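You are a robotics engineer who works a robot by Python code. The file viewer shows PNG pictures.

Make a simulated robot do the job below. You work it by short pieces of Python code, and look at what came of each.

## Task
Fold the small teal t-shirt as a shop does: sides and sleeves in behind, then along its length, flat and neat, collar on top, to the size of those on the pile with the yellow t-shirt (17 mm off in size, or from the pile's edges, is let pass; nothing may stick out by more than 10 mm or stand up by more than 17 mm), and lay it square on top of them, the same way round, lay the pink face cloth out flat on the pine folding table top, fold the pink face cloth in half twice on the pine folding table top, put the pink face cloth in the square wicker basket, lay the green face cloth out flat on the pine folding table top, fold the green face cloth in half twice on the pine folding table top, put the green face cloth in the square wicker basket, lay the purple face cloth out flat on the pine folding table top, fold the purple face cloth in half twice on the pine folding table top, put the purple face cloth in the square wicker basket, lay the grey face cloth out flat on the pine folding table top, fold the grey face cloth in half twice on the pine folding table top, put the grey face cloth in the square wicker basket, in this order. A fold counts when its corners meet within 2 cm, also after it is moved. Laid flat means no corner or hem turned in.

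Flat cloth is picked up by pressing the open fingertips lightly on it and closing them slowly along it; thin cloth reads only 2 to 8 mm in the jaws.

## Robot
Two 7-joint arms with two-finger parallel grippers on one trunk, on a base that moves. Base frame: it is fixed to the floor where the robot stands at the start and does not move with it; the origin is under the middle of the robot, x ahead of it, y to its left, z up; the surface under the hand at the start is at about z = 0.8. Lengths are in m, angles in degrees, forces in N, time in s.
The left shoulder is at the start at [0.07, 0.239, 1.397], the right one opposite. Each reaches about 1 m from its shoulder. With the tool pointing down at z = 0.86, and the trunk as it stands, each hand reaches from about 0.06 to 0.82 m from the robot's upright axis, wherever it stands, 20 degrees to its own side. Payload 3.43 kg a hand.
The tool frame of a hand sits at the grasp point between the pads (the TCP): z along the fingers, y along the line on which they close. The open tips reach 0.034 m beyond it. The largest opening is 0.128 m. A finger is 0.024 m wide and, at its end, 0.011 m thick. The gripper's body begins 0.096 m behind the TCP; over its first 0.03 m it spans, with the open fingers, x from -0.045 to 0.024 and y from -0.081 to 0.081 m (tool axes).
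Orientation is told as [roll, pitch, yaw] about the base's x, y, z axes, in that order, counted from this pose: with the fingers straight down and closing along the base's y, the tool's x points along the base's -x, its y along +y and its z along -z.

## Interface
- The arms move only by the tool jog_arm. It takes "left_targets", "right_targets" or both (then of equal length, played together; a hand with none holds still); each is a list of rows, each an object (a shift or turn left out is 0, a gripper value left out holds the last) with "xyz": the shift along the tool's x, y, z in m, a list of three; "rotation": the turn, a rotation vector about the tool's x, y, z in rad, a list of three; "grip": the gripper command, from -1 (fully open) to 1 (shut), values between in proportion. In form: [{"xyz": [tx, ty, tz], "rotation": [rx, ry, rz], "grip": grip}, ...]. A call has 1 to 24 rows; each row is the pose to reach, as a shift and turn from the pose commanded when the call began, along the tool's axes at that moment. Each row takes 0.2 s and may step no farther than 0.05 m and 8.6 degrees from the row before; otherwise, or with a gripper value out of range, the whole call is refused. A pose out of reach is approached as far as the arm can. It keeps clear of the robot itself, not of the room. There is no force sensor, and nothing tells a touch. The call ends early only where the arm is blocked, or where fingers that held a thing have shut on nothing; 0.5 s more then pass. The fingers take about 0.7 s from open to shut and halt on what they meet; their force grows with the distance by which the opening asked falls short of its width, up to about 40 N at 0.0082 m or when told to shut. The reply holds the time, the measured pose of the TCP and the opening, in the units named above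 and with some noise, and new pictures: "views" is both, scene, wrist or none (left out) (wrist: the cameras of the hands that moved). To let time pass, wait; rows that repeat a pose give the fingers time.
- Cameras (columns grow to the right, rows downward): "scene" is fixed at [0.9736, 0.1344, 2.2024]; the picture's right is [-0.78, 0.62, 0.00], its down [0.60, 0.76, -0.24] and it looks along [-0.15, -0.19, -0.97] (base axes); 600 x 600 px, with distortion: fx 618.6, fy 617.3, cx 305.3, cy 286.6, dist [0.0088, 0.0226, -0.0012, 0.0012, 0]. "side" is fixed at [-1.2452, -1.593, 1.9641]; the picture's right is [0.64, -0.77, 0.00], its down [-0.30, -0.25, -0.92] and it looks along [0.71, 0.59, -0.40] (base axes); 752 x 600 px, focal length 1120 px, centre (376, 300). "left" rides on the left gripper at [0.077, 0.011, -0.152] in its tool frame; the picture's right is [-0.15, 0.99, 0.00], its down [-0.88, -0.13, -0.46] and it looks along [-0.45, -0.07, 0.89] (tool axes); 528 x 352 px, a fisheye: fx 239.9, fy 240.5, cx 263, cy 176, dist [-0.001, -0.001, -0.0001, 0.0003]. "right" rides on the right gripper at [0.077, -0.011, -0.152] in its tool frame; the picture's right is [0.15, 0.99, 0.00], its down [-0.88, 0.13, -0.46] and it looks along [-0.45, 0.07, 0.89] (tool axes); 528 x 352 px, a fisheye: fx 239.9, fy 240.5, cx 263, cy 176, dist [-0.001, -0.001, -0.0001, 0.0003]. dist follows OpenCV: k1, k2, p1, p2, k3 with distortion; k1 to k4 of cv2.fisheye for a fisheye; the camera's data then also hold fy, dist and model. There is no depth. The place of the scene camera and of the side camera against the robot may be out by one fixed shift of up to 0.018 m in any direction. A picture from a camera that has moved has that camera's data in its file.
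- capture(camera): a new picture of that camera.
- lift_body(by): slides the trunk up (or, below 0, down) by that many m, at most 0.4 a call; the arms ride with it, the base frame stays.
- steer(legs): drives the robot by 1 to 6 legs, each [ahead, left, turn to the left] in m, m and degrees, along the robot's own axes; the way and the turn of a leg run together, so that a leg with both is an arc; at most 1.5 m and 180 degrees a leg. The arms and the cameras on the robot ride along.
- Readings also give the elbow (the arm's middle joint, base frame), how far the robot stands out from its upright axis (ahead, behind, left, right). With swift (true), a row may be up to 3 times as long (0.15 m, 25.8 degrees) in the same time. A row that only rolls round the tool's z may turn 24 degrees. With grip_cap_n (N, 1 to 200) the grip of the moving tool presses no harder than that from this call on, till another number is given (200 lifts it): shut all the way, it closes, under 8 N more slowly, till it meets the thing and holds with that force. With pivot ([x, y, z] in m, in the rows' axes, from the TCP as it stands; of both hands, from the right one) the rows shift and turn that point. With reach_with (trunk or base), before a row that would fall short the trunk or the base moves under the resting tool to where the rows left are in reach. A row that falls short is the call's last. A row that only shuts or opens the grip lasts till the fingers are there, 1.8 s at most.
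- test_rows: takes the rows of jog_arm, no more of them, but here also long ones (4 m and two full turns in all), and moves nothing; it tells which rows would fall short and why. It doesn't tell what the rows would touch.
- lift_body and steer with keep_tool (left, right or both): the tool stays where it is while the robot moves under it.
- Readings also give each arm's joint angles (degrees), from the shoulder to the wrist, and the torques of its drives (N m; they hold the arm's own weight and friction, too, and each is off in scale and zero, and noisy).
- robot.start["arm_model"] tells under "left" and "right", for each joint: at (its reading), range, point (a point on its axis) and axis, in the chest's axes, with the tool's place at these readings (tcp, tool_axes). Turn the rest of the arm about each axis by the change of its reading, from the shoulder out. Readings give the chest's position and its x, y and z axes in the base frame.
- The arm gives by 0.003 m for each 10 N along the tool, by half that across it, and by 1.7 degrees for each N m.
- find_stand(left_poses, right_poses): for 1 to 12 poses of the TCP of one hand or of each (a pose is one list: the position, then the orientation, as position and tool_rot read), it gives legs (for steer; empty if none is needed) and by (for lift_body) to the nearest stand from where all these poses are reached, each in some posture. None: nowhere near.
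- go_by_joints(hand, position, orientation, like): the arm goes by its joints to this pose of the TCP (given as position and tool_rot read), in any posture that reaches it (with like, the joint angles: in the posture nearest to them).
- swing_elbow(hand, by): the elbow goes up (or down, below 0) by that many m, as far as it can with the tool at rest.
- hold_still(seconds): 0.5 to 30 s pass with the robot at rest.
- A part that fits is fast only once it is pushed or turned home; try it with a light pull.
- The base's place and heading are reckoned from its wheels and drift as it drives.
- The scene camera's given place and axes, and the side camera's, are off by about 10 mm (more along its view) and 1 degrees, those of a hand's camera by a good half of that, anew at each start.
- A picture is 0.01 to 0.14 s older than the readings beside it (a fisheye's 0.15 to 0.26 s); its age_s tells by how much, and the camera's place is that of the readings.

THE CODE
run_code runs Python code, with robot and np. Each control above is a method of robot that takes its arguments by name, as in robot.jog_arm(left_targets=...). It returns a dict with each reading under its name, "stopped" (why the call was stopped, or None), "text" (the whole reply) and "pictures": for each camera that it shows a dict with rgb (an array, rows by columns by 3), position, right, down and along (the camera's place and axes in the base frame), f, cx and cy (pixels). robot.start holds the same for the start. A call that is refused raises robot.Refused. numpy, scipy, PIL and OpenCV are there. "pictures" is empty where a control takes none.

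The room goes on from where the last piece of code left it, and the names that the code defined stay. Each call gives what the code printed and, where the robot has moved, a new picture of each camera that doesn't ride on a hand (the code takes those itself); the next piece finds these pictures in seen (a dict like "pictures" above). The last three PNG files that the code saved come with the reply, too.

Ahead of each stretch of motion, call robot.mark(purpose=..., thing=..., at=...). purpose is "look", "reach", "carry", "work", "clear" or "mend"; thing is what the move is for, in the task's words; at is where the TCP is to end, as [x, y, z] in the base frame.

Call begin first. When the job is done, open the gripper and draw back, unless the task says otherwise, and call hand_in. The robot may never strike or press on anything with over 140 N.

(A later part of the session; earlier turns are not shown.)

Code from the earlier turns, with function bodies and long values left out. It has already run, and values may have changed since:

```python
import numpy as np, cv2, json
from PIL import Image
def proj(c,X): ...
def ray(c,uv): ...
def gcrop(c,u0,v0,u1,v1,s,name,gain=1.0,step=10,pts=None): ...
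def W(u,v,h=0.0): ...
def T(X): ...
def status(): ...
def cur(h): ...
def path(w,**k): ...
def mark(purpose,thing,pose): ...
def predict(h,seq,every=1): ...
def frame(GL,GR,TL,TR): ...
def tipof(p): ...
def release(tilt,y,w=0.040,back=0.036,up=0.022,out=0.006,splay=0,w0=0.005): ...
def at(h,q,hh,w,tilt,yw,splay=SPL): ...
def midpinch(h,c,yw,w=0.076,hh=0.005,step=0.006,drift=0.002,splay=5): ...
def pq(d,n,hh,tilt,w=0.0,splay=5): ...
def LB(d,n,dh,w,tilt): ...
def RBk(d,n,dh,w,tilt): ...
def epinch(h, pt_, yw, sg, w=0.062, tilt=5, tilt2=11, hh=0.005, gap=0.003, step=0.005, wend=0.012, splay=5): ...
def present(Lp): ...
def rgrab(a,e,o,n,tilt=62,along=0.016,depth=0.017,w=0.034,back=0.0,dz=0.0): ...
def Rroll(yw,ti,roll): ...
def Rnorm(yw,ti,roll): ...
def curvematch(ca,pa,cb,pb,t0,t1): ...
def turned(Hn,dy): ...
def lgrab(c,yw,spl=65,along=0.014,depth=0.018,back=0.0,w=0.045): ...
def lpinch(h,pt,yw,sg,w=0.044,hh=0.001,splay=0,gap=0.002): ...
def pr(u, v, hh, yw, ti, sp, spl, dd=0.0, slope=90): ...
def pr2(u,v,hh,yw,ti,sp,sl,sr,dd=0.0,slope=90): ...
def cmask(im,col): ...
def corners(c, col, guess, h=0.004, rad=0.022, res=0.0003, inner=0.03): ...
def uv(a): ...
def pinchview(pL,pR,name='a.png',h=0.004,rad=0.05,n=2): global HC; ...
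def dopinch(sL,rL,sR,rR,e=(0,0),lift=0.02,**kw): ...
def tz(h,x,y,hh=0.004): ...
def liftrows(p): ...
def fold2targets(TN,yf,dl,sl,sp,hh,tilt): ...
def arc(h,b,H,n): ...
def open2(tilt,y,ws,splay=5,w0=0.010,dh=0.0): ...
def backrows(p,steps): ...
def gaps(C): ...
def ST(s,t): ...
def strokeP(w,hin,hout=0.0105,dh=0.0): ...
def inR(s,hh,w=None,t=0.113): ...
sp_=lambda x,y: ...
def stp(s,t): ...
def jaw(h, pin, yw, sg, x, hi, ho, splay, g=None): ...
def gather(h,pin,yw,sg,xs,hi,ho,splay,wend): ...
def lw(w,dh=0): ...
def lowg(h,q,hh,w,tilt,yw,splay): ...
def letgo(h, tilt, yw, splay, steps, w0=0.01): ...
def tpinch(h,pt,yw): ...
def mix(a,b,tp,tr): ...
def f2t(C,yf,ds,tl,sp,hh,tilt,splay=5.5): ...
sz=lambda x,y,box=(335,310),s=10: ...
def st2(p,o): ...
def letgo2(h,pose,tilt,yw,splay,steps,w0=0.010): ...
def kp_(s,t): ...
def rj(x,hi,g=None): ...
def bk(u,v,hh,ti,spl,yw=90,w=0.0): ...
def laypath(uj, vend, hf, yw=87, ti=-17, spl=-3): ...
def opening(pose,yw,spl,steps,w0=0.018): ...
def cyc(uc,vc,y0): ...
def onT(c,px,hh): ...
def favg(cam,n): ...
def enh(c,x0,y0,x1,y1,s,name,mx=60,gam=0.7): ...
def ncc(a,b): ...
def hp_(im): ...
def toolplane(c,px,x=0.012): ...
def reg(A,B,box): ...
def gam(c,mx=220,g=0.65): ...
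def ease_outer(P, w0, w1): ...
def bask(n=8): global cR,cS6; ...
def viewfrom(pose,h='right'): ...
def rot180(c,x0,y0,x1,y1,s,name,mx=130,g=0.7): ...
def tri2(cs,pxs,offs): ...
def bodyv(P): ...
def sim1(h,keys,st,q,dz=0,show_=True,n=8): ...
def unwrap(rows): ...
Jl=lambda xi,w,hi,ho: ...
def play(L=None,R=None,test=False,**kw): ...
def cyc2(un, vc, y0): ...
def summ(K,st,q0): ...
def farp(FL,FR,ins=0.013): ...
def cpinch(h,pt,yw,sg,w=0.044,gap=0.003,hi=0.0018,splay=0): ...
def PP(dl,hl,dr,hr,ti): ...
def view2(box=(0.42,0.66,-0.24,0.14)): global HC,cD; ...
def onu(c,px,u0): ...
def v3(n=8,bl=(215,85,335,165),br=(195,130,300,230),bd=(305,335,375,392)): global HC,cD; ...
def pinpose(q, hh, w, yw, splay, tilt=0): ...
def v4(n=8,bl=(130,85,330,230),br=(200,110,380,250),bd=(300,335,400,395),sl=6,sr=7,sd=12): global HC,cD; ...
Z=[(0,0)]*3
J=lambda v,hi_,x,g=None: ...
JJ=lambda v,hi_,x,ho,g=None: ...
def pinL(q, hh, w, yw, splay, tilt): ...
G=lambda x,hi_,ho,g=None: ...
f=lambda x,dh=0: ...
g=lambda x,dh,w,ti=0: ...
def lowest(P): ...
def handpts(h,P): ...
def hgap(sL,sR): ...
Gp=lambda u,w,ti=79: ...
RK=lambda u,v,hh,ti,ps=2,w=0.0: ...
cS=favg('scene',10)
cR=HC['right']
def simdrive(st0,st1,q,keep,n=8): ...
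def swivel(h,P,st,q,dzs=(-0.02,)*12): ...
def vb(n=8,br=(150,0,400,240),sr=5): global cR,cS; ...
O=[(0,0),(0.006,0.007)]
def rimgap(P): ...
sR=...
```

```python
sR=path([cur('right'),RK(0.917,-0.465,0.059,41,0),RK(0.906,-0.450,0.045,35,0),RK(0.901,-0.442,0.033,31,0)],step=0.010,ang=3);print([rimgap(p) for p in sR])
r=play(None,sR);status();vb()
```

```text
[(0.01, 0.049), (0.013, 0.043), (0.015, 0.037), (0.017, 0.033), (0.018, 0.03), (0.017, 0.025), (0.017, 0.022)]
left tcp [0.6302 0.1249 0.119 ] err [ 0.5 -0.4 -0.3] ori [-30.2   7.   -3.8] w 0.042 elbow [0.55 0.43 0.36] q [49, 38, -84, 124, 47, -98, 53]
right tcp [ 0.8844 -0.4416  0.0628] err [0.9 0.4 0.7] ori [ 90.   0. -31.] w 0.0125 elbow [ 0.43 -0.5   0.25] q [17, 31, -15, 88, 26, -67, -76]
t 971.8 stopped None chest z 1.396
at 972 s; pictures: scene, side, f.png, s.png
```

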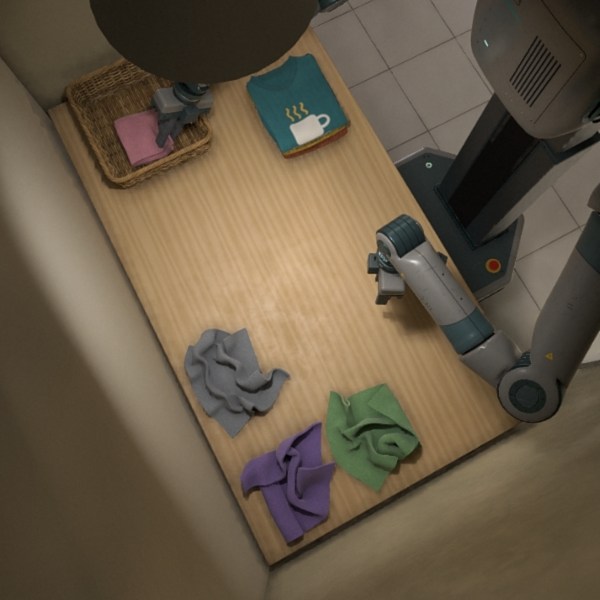

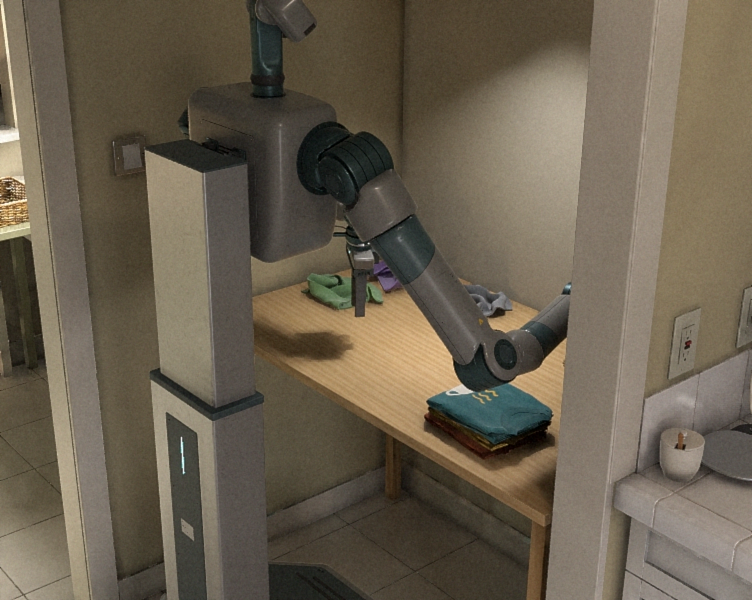

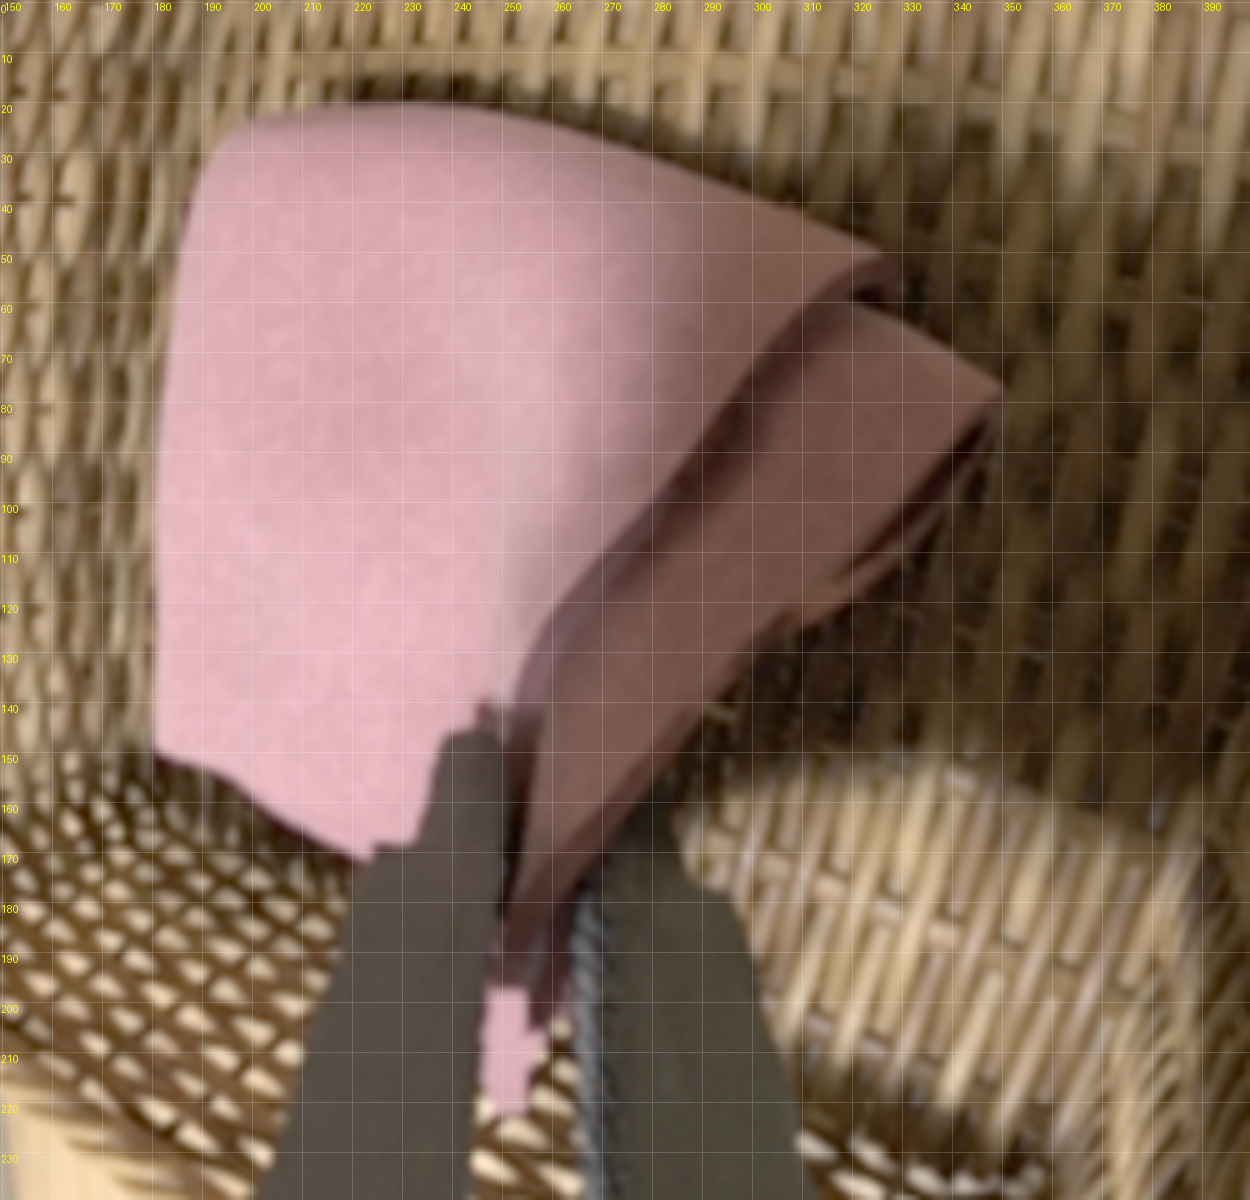

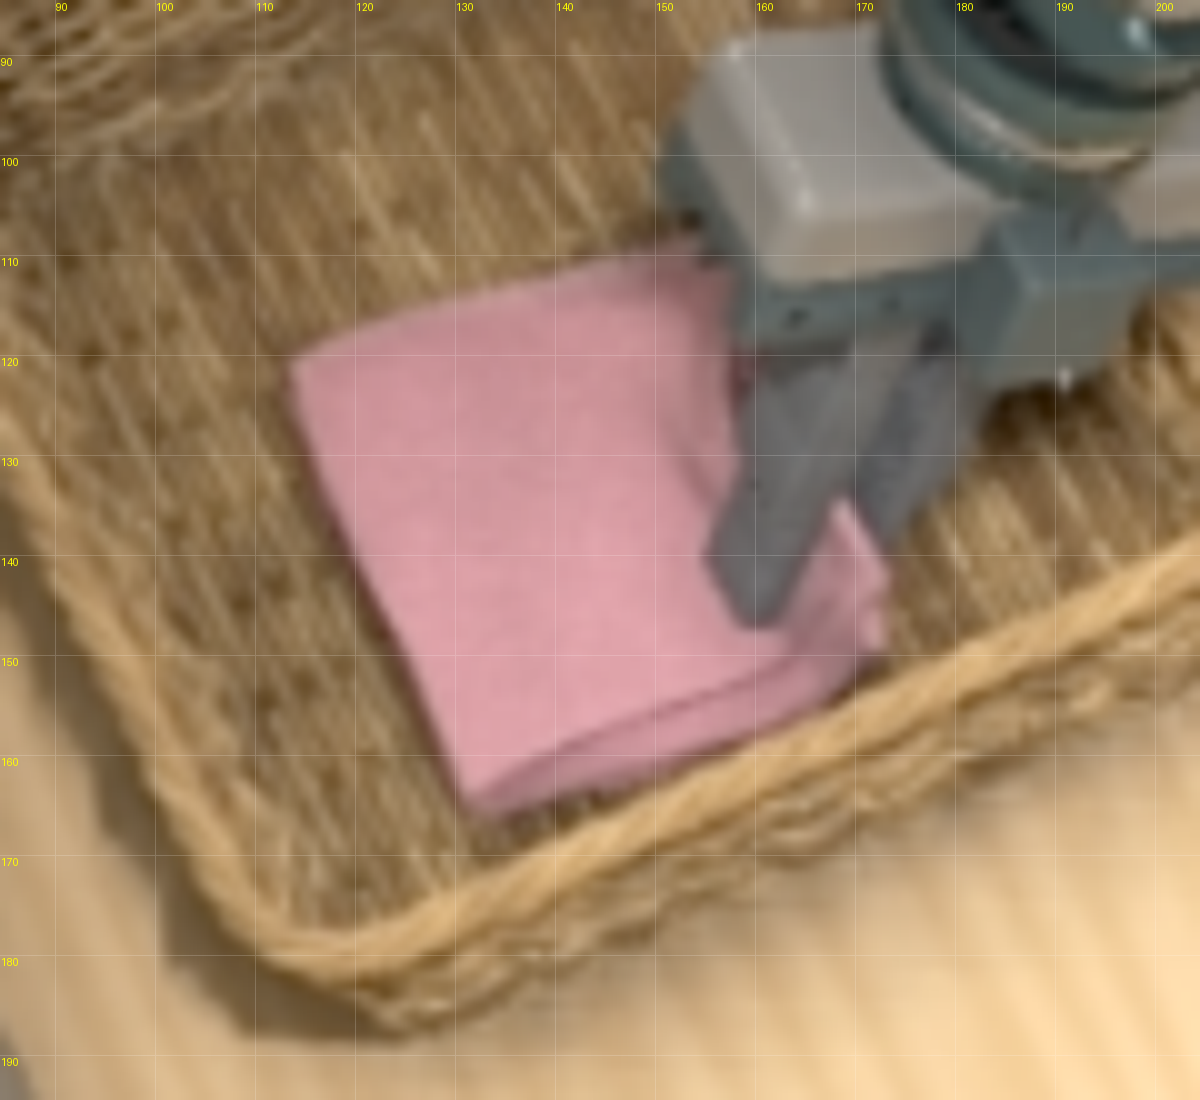

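```python
LF=lambda u,hh,w,ti,v=-0.442,ps=0:lowg('right',(u,v),hh,w,ti,ps,0)
c=cur('right');print(T(c[0]+c[1]@np.array([0,0.00625,0.034])))
sR=[LF(0.8945,0.029,0.019,31),LF(0.888,0.0275,0.029,29),LF(0.877,0.026,0.040,26),LF(0.864,0.025,0.049,22),LF(0.851,0.026,0.055,18),LF(0.842,0.030,0.058,14),LF(0.840,0.045,0.058,12),LF(0.842,0.065,0.058,10,-0.444),LF(0.845,0.078,0.058,9,-0.446)]
print([rimgap(p) for p in sR])
mark('clear','pink face cloth',sR[-1]);r=play(None,sR,grip_cap_n=30);status();vb(br=(150,20,350,220),sr=6)
```

```text
[ 0.8956427  -0.442       0.02978101]
[(0.017, 0.023), (0.021, 0.026), (0.028, 0.033), (0.036, 0.041), (0.031, 0.042), (0.028, 0.042), (0.032, 0.042), (0.039, 0.044), (0.044, 0.046)]
left tcp [0.6304 0.1248 0.1189] err [ 0.7 -0.5 -0.4] ori [-30.2   7.   -3.8] w 0.042 elbow [0.55 0.43 0.36] q [49, 38, -84, 124, 47, -98, 53]
right tcp [ 0.8692 -0.4457  0.1161] err [ 0.9  0.3 -0. ] ori [90.1  0.  -8.9] w 0.0583 elbow [ 0.5 -0.5  0.3] q [31, 32, -19, 83, 36, -95, -77]
t 974.0 stopped None chest z 1.396
at 974 s; pictures: scene, side, f.png, s.png
```

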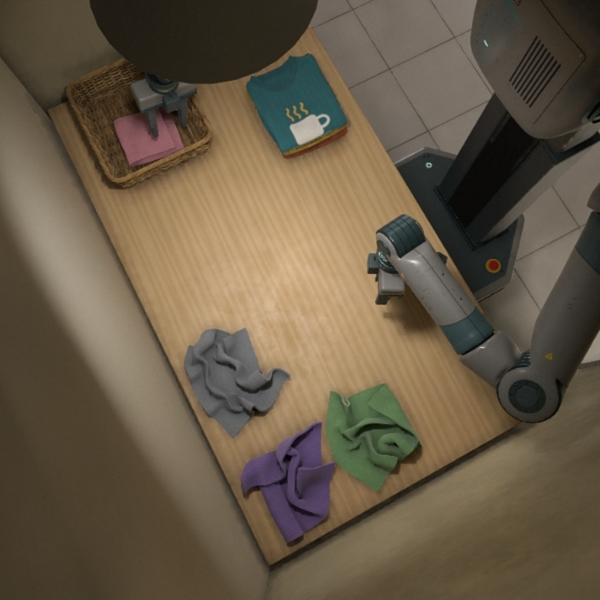

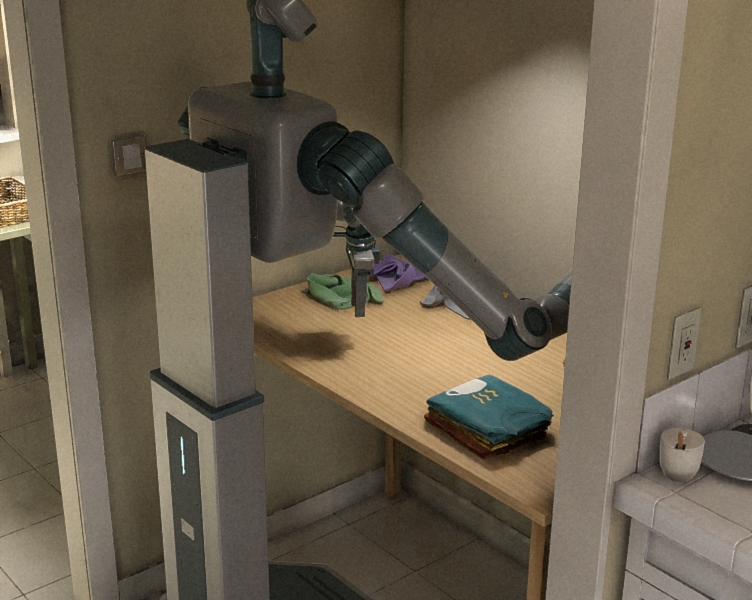

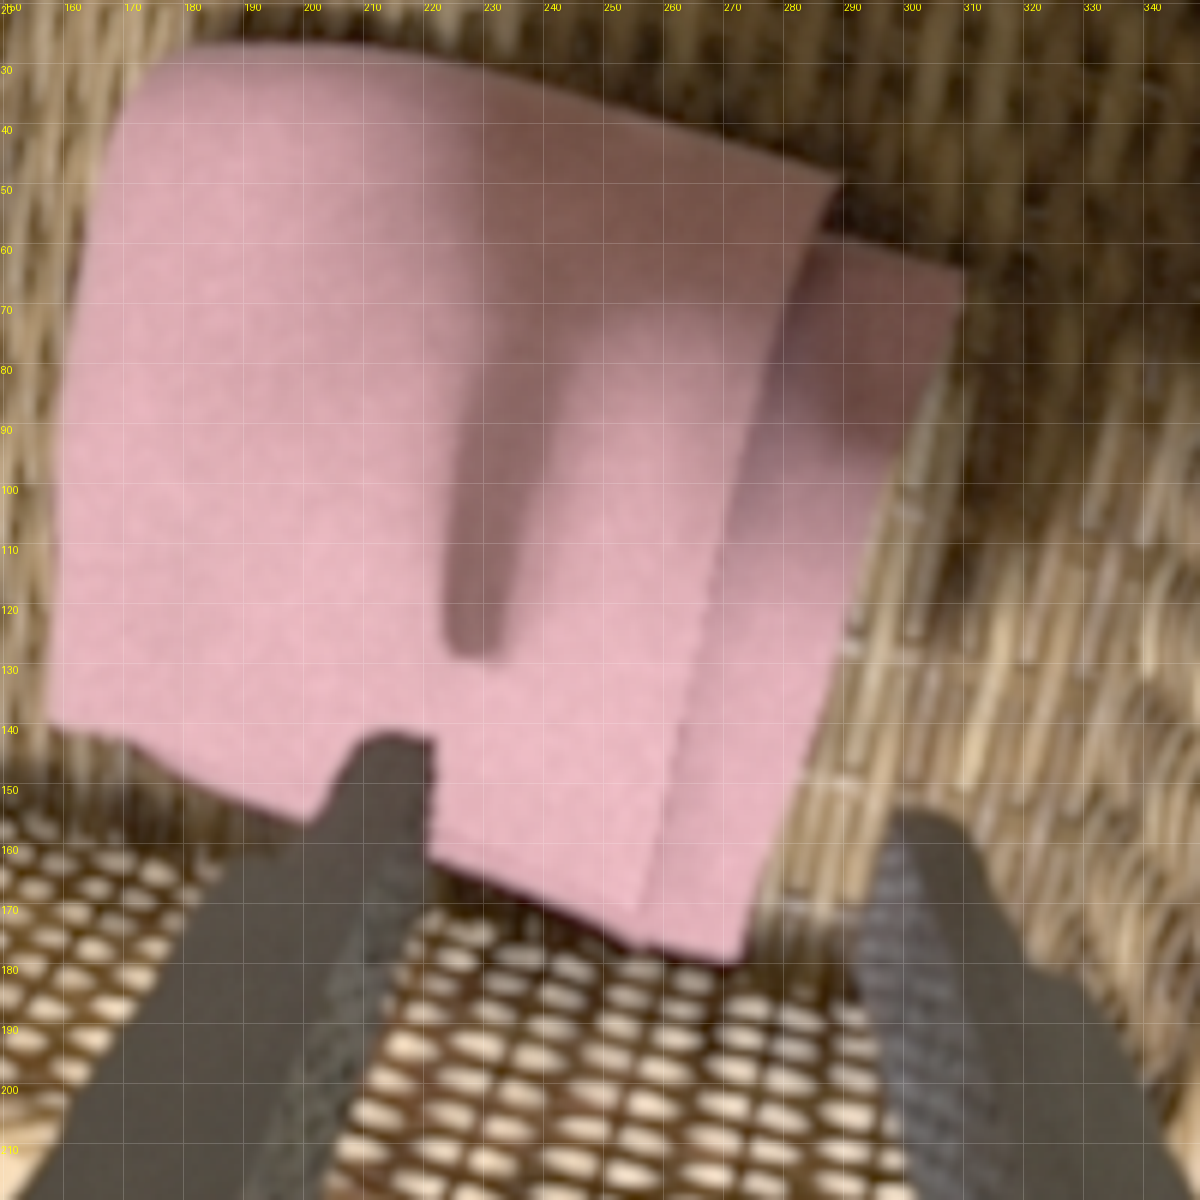

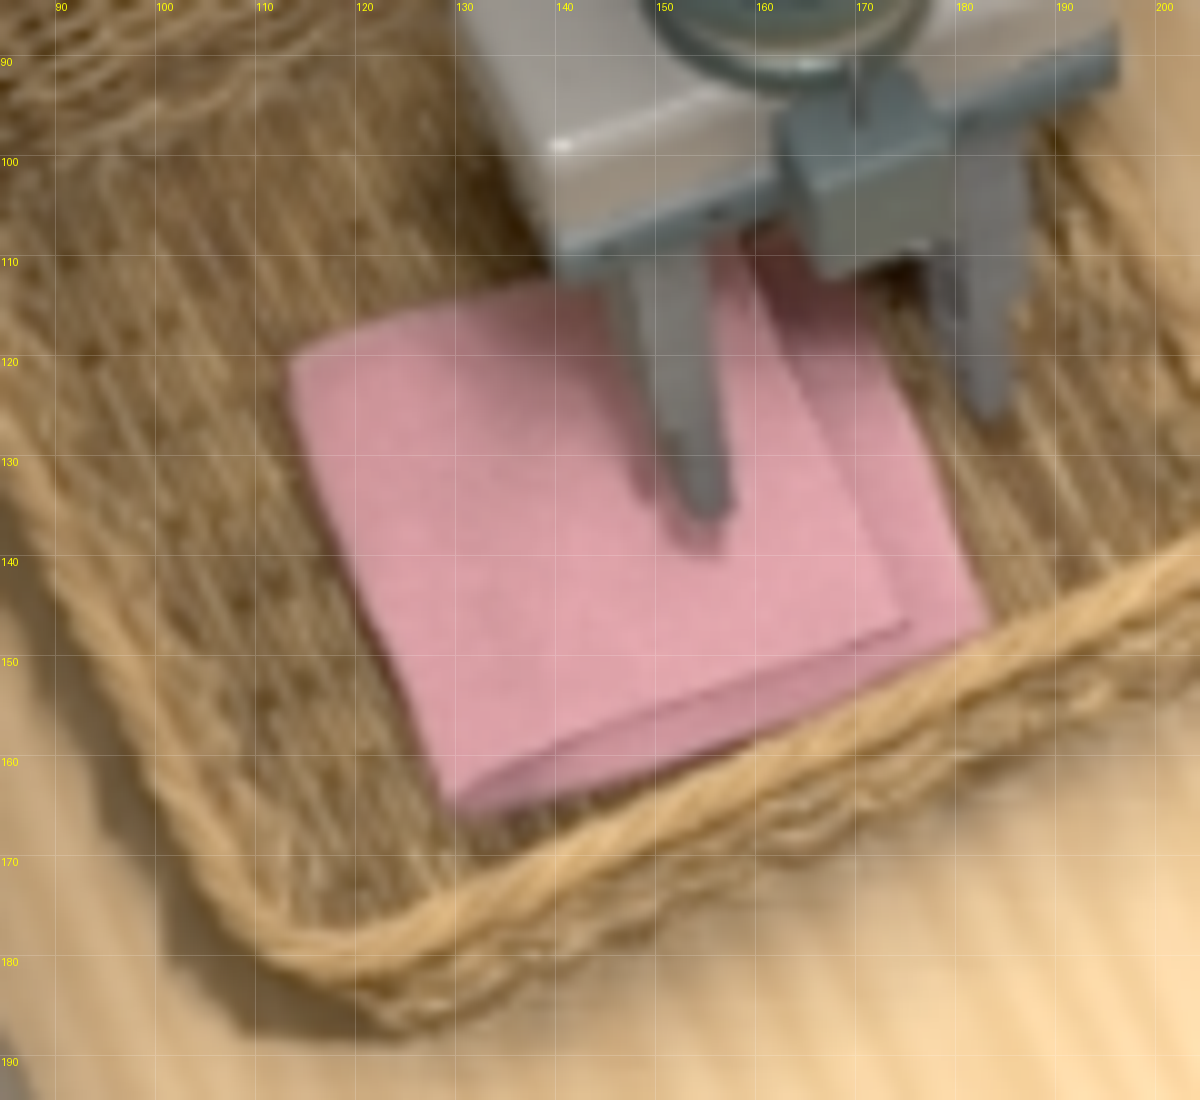

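```python
cR=favg('right',16);cS=favg('scene',24)
gcrop(gam(cR,255,1.0),235,155,290,195,20,'f.png',1.0,5);gcrop(gam(cS,190,1.0),160,135,195,162,32,'s.png',1.0,5)
print('k4',tri2([cR,cS],[(255,177.5),(175.7,147)],O),'k3',tri2([cR,cS],[(273,180.5),(183.6,147.8)],O))
for hh in(0.02,0.025,0.03,0.035): print(hh,onT(cR,(255,177.5),hh).round(4),onT(cR,(273,180.5),hh).round(4),(onT(cS,(175.7,147),hh)-[0.006,0.007,0]).round(4),(onT(cS,(183.6,147.8),hh)-[0.006,0.007,0]).round(4))
print(T(cR['position']))
```

```text
k4 (array([ 0.8777, -0.4151,  0.0491]), [0.0001, 0.0001]) k3 (array([ 0.8608, -0.4102,  0.0379]), [0.0008, 0.0008])
0.02 [ 0.8807 -0.3999  0.02  ] [ 0.8604 -0.4009  0.02  ] [ 0.8767 -0.4303  0.02  ] [ 0.8607 -0.4196  0.02  ]
0.025 [ 0.8802 -0.4025  0.025 ] [ 0.8603 -0.4035  0.025 ] [ 0.8769 -0.4277  0.025 ] [ 0.8609 -0.417   0.025 ]
0.03 [ 0.8797 -0.4051  0.03  ] [ 0.8602 -0.4061  0.03  ] [ 0.8771 -0.4251  0.03  ] [ 0.8612 -0.4144  0.03  ]
0.035 [ 0.8791 -0.4077  0.035 ] [ 0.8601 -0.4087  0.035 ] [ 0.8773 -0.4225  0.035 ] [ 0.8614 -0.4118  0.035 ]
[ 0.85559306 -0.52284268  0.25577408]
at 974 s; pictures: f.png, s.png
```

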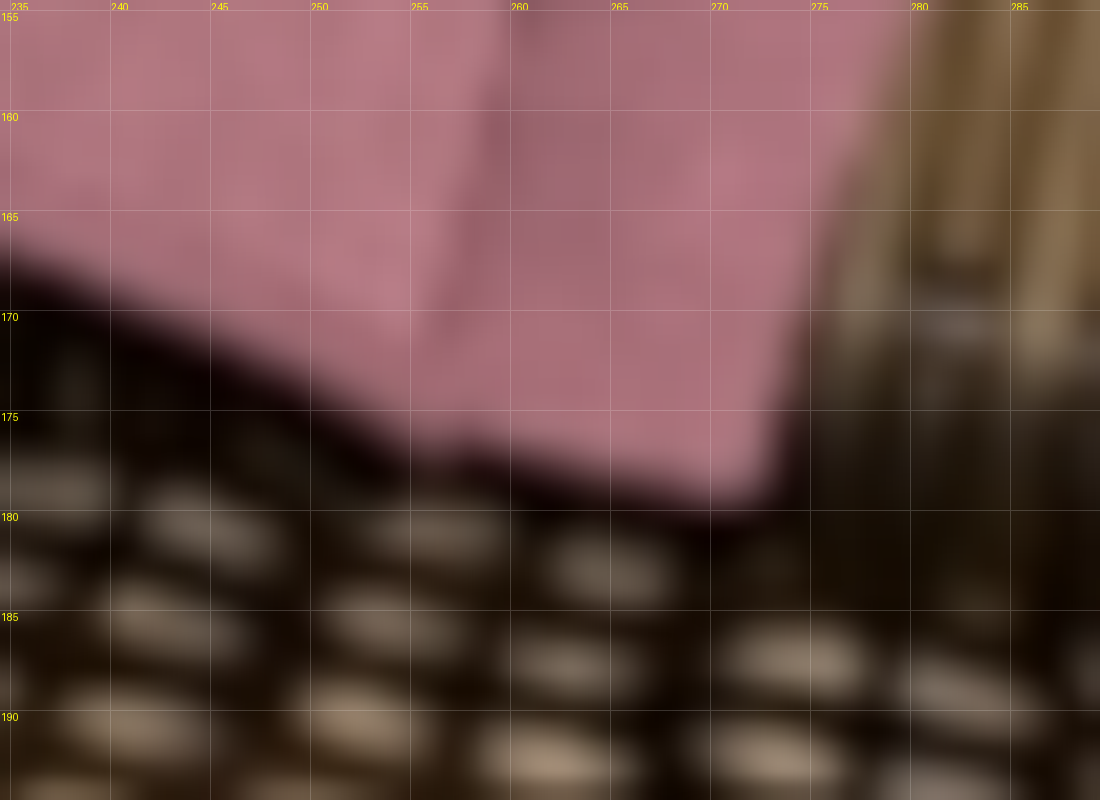

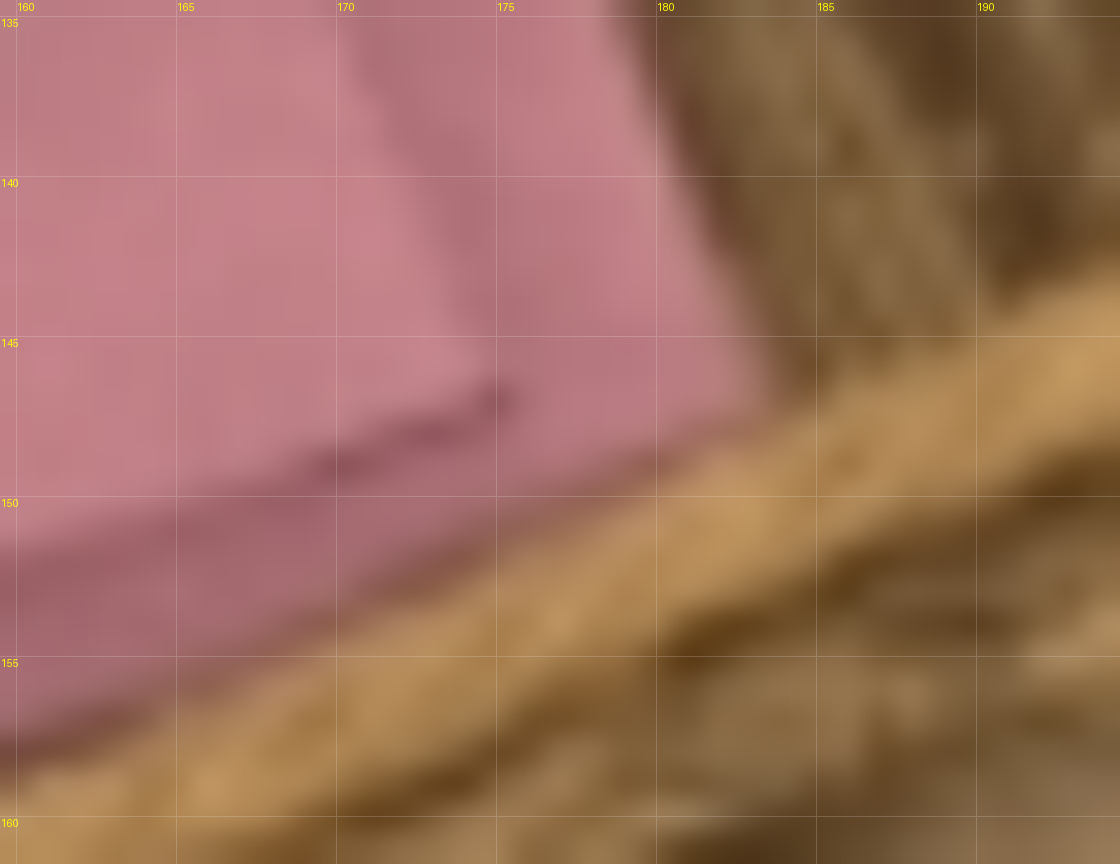

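```python
cR1=cR
sR=path([cur('right'),RK(0.868,-0.435,0.115,9,0,0.05),RK(0.86,-0.38,0.122,8,0,0.046),RK(0.85,-0.325,0.105,6,0,0.044)],step=0.025,ang=4);print([rimgap(p) for p in sR])
mark('clear','pink face cloth',sR[-1]);r=play(None,sR);status()
cR=favg('right',16);cS=favg('scene',16)
gcrop(gam(cR,220,0.8),130,0,310,130,7,'f.png',1.0,10);gcrop(gam(cS,190,0.9),100,95,200,175,12,'s.png',1.0,5)
print(T(cR['position']),proj(cR,[W(0.8777,-0.4151,0.049),W(0.8608,-0.4102,0.0379)]))
```

```text
[(0.045, 0.042), (0.048, 0.036), (0.049, 0.026), (0.048, 0.025), (0.043, 0.022), (0.036, 0.031), (0.033, 0.039)]
left tcp [0.6303 0.1251 0.1189] err [ 0.6 -0.2 -0.4] ori [-30.2   7.   -3.9] w 0.042 elbow [0.55 0.43 0.36] q [49, 38, -84, 124, 47, -98, 53]
right tcp [ 0.8469 -0.3242  0.1392] err [0.4 0.8 0.4] ori [90.   0.1 -6. ] w 0.0444 elbow [ 0.52 -0.45  0.28] q [32, 24, -24, 93, 32, -106, -65]
t 976.1 stopped None chest z 1.396
[ 0.84013219 -0.40175674  0.27938499] [[250.04337763  46.13117578]
 [268.0775373   54.20246034]]
at 976 s; pictures: scene, side, f.png, s.png
```

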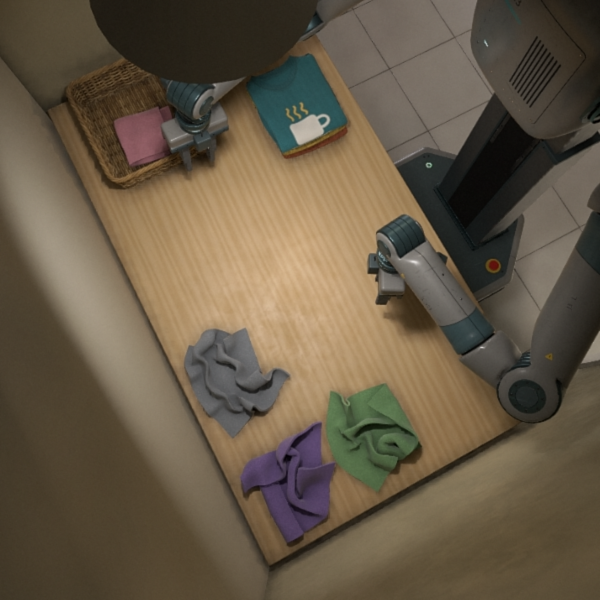

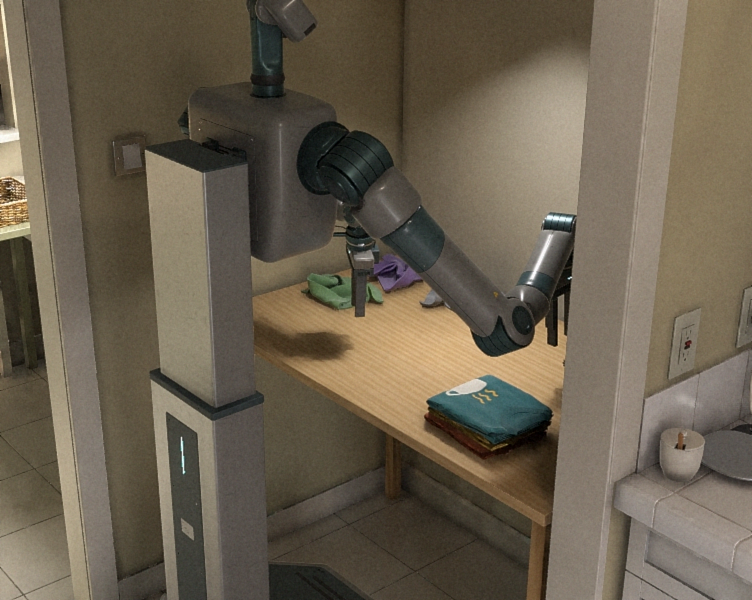

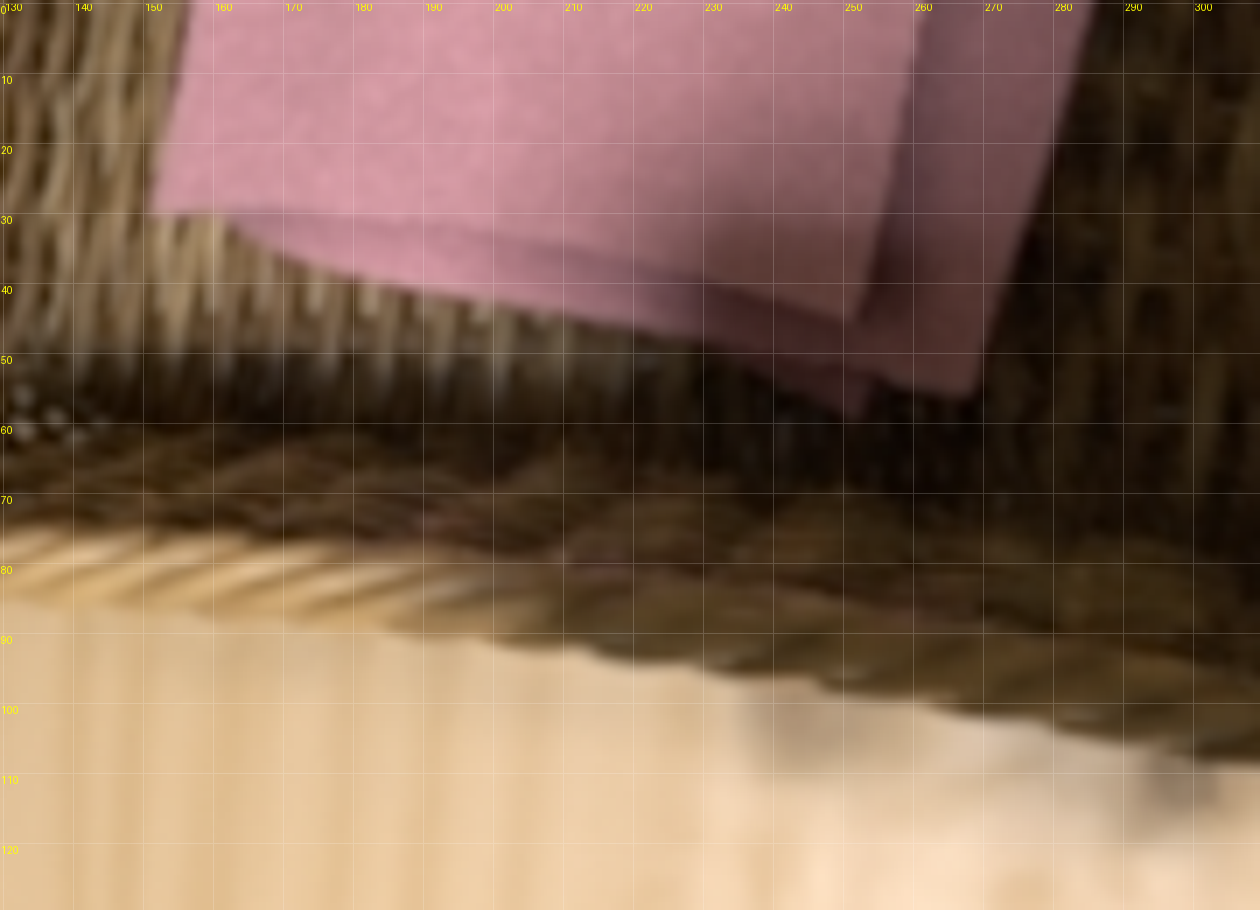

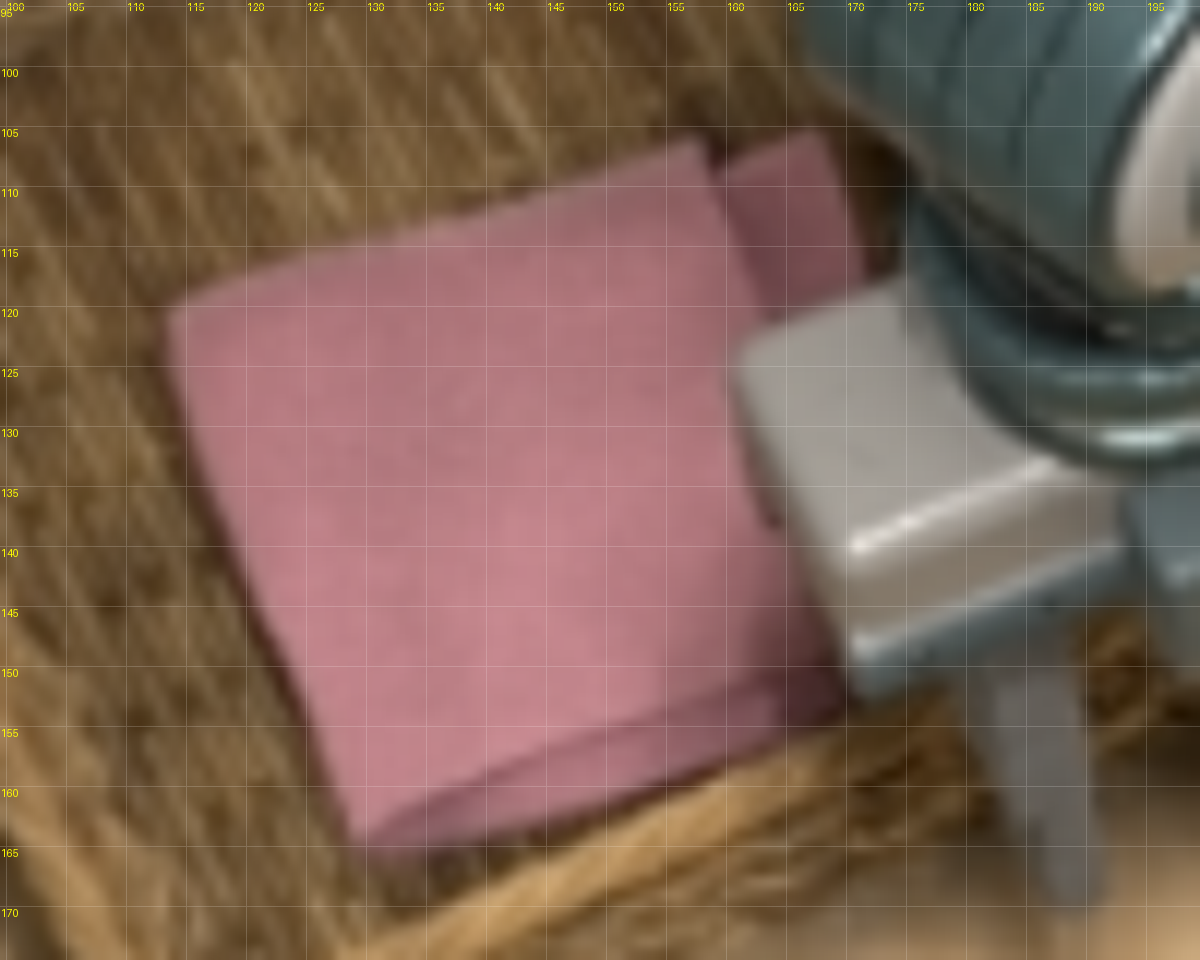

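```python
import inspect
print(O,Z)
for nm,p1,p2 in (('k4',(255,177.5),(252,45.5)),('k3',(273,180.5),(268.5,56.7))):
    print(nm,tri2([cR1,cR],[p1,p2],[(0,0),(0,0)]))
cR2=favg('right',10)
gcrop(gam(cR2,200,0.6),215,15,315,95,12,'f.png',1.0,5)
gcrop(gam(cR1,200,0.6),215,135,315,215,12,'e.png',1.0,5)
cS=favg('scene',16)
gcrop(gam(cS,170,0.75),95,95,195,185,12,'s.png',1.0,10)
status()
```

```text
[(0, 0), (0.006, 0.007)] [(0, 0), (0, 0), (0, 0)]
k4 (array([ 0.8766, -0.4158,  0.0503]), [0.0009, 0.0009])
k3 (array([ 0.8603, -0.4079,  0.0335]), [0.0001, 0.0001])
left tcp [0.6303 0.1251 0.1189] err [ 0.6 -0.2 -0.4] ori [-30.2   7.   -3.9] w 0.042 elbow [0.55 0.43 0.36] q [49, 38, -84, 124, 47, -98, 53]
right tcp [ 0.8469 -0.3242  0.1392] err [0.4 0.8 0.4] ori [90.   0.1 -6. ] w 0.0444 elbow [ 0.52 -0.45  0.28] q [32, 24, -24, 93, 32, -106, -65]
t 976.1 stopped None chest z 1.396
at 976 s; pictures: f.png, e.png, s.png
```

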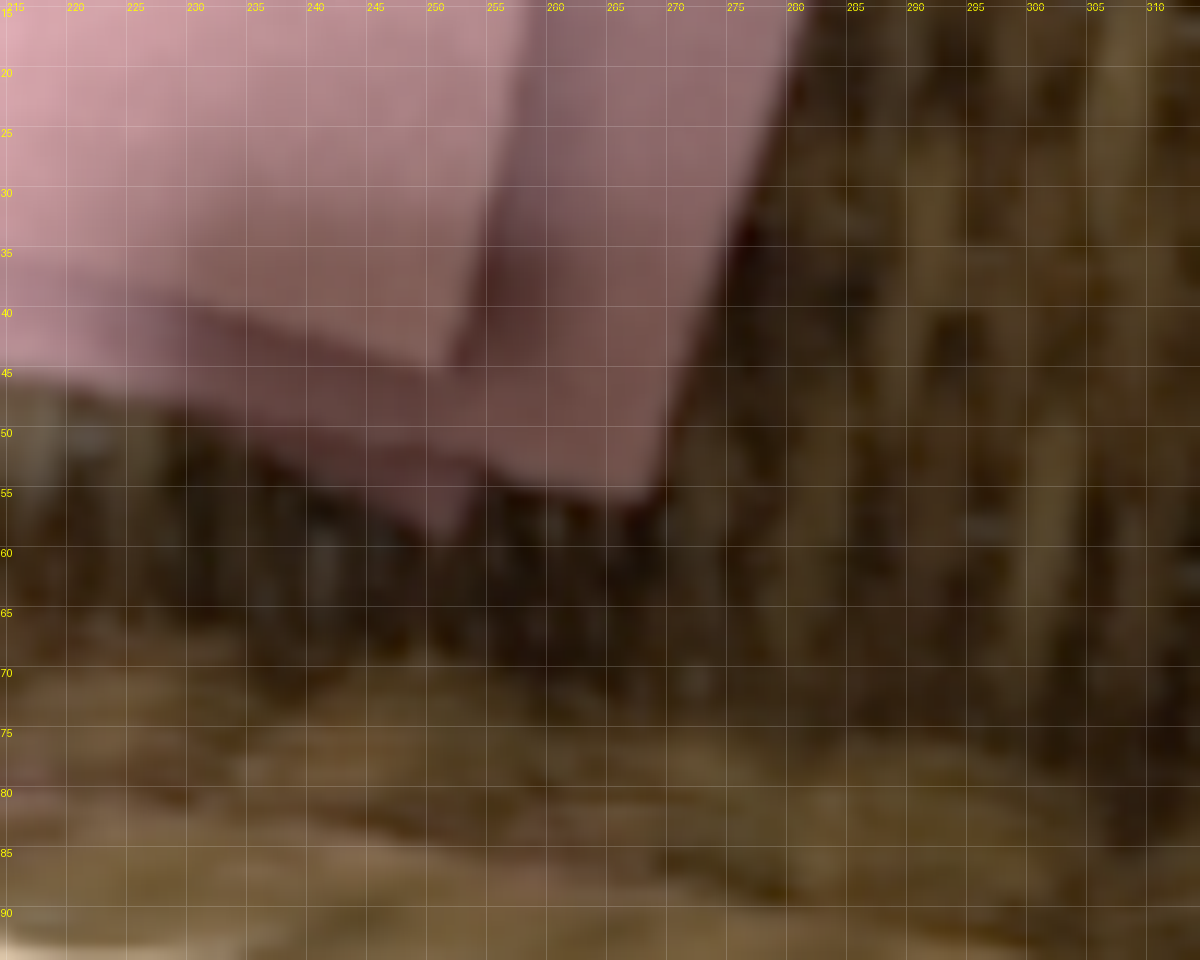

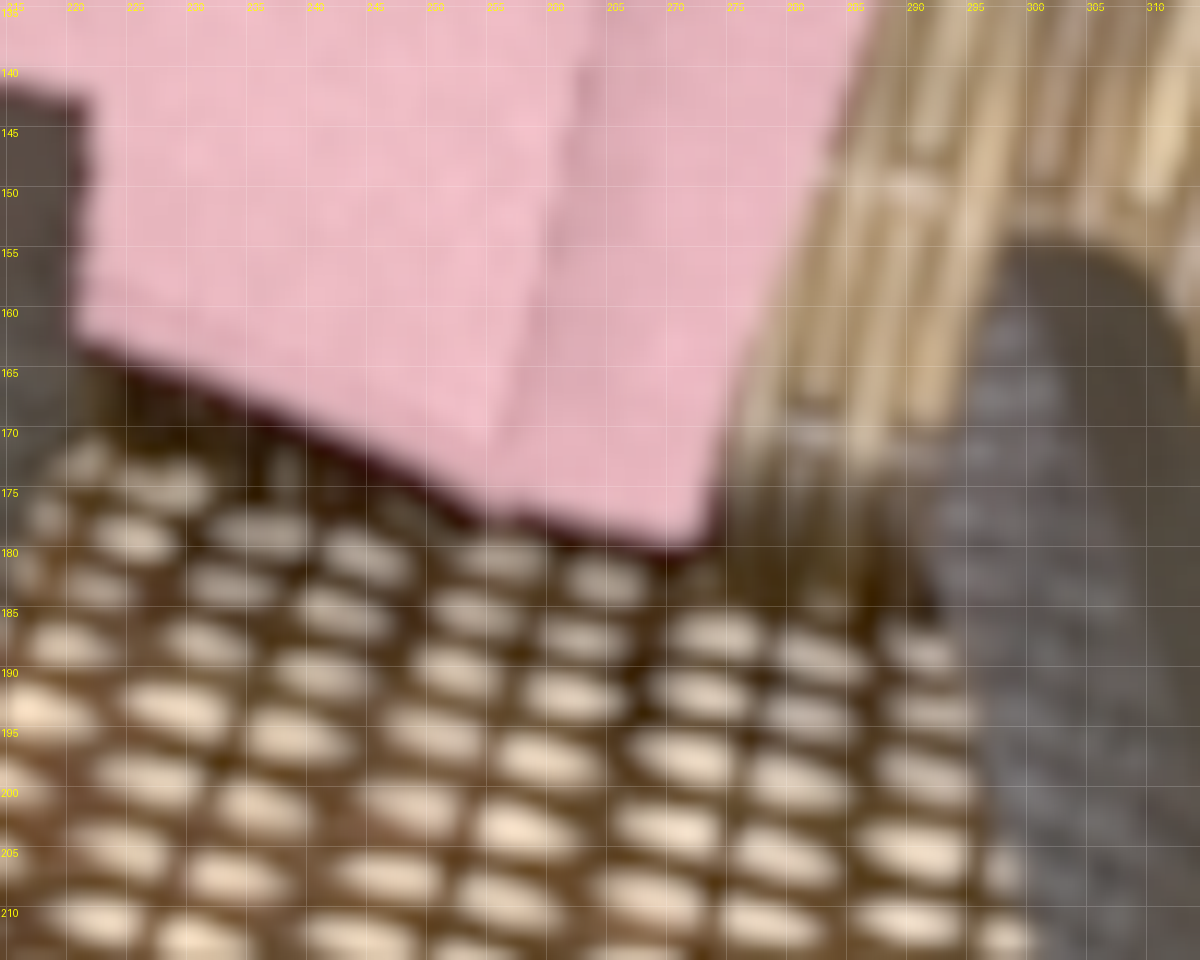

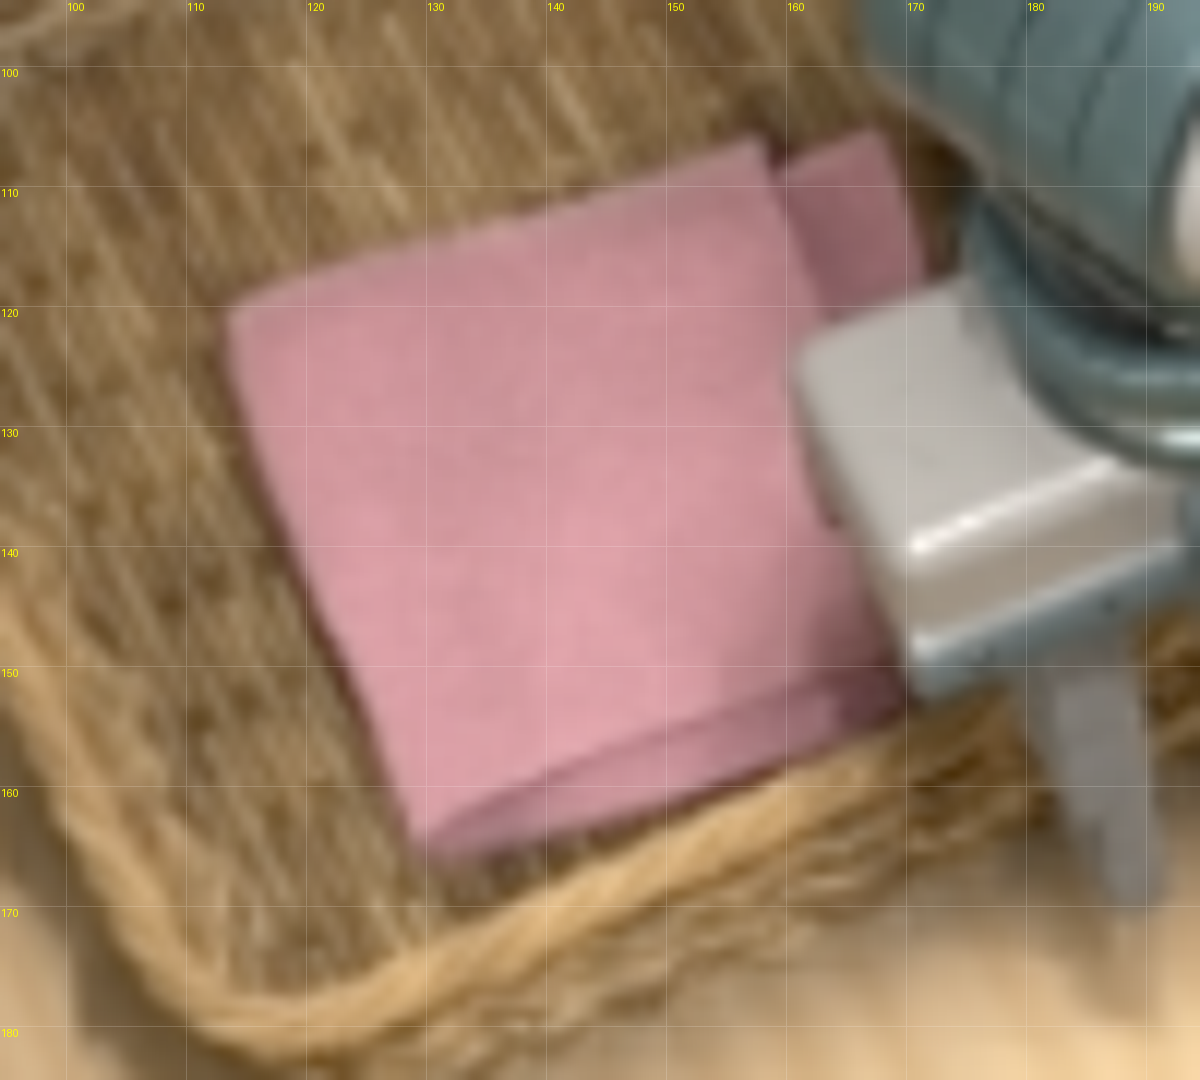

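```python
print(T(cR1['position']),T(cR['position']),T(cS['position']))
for hh in (0.015,0.02,0.03,0.04,0.05):
    print(hh,'k4',onT(cR1,(255,177.5),hh).round(4),onT(cR,(252,45.5),hh).round(4),'k3',onT(cR1,(273,180.5),hh).round(4),onT(cR,(268.5,56.7),hh).round(4),'k2',onT(cR,(252.5,59.3),hh).round(4))
Image.fromarray(np.vstack([gam(cR1,200,0.6)['rgb'],gam(cR2,200,0.6)['rgb']])).resize((1056,1408),Image.BICUBIC).save('h.png')
cD=favg('side',10);print(proj(cD,W(0.87,-0.41,0.05)))
p=proj(cD,W(0.87,-0.45,0.05))[0].astype(int)
gcrop(gam(cD,200,0.75),p[0]-70,p[1]-50,p[0]+70,p[1]+40,8,'d.png',1.0,10)
```

```text
[ 0.85559306 -0.52284268  0.25577408] [ 0.84013219 -0.40175674  0.27938499] [0.93392435 0.30575051 1.40943955]
0.015 k4 [ 0.8813 -0.3973  0.015 ] [ 0.8813 -0.418   0.015 ] k3 [ 0.8605 -0.3983  0.015 ] [ 0.8619 -0.4083  0.015 ] k2 [ 0.8784 -0.4029  0.015 ]
0.02 k4 [ 0.8807 -0.3999  0.02  ] [ 0.8805 -0.4177  0.02  ] k3 [ 0.8604 -0.4009  0.02  ] [ 0.8615 -0.4082  0.02  ] k2 [ 0.8777 -0.4029  0.02  ]
0.03 k4 [ 0.8797 -0.4051  0.03  ] [ 0.8789 -0.4171  0.03  ] k3 [ 0.8602 -0.4061  0.03  ] [ 0.8606 -0.408   0.03  ] k2 [ 0.8762 -0.4028  0.03  ]
0.04 k4 [ 0.8786 -0.4103  0.04  ] [ 0.8774 -0.4165  0.04  ] k3 [ 0.86   -0.4113  0.04  ] [ 0.8598 -0.4077  0.04  ] k2 [ 0.8748 -0.4028  0.04  ]
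0.05 k4 [ 0.8775 -0.4155  0.05  ] [ 0.8758 -0.4159  0.05  ] k3 [ 0.8598 -0.4164  0.05  ] [ 0.859  -0.4075  0.05  ] k2 [ 0.8733 -0.4028  0.05  ]
[[592.48168676 372.19293018]]
at 976 s; pictures: h.png, d.png
```

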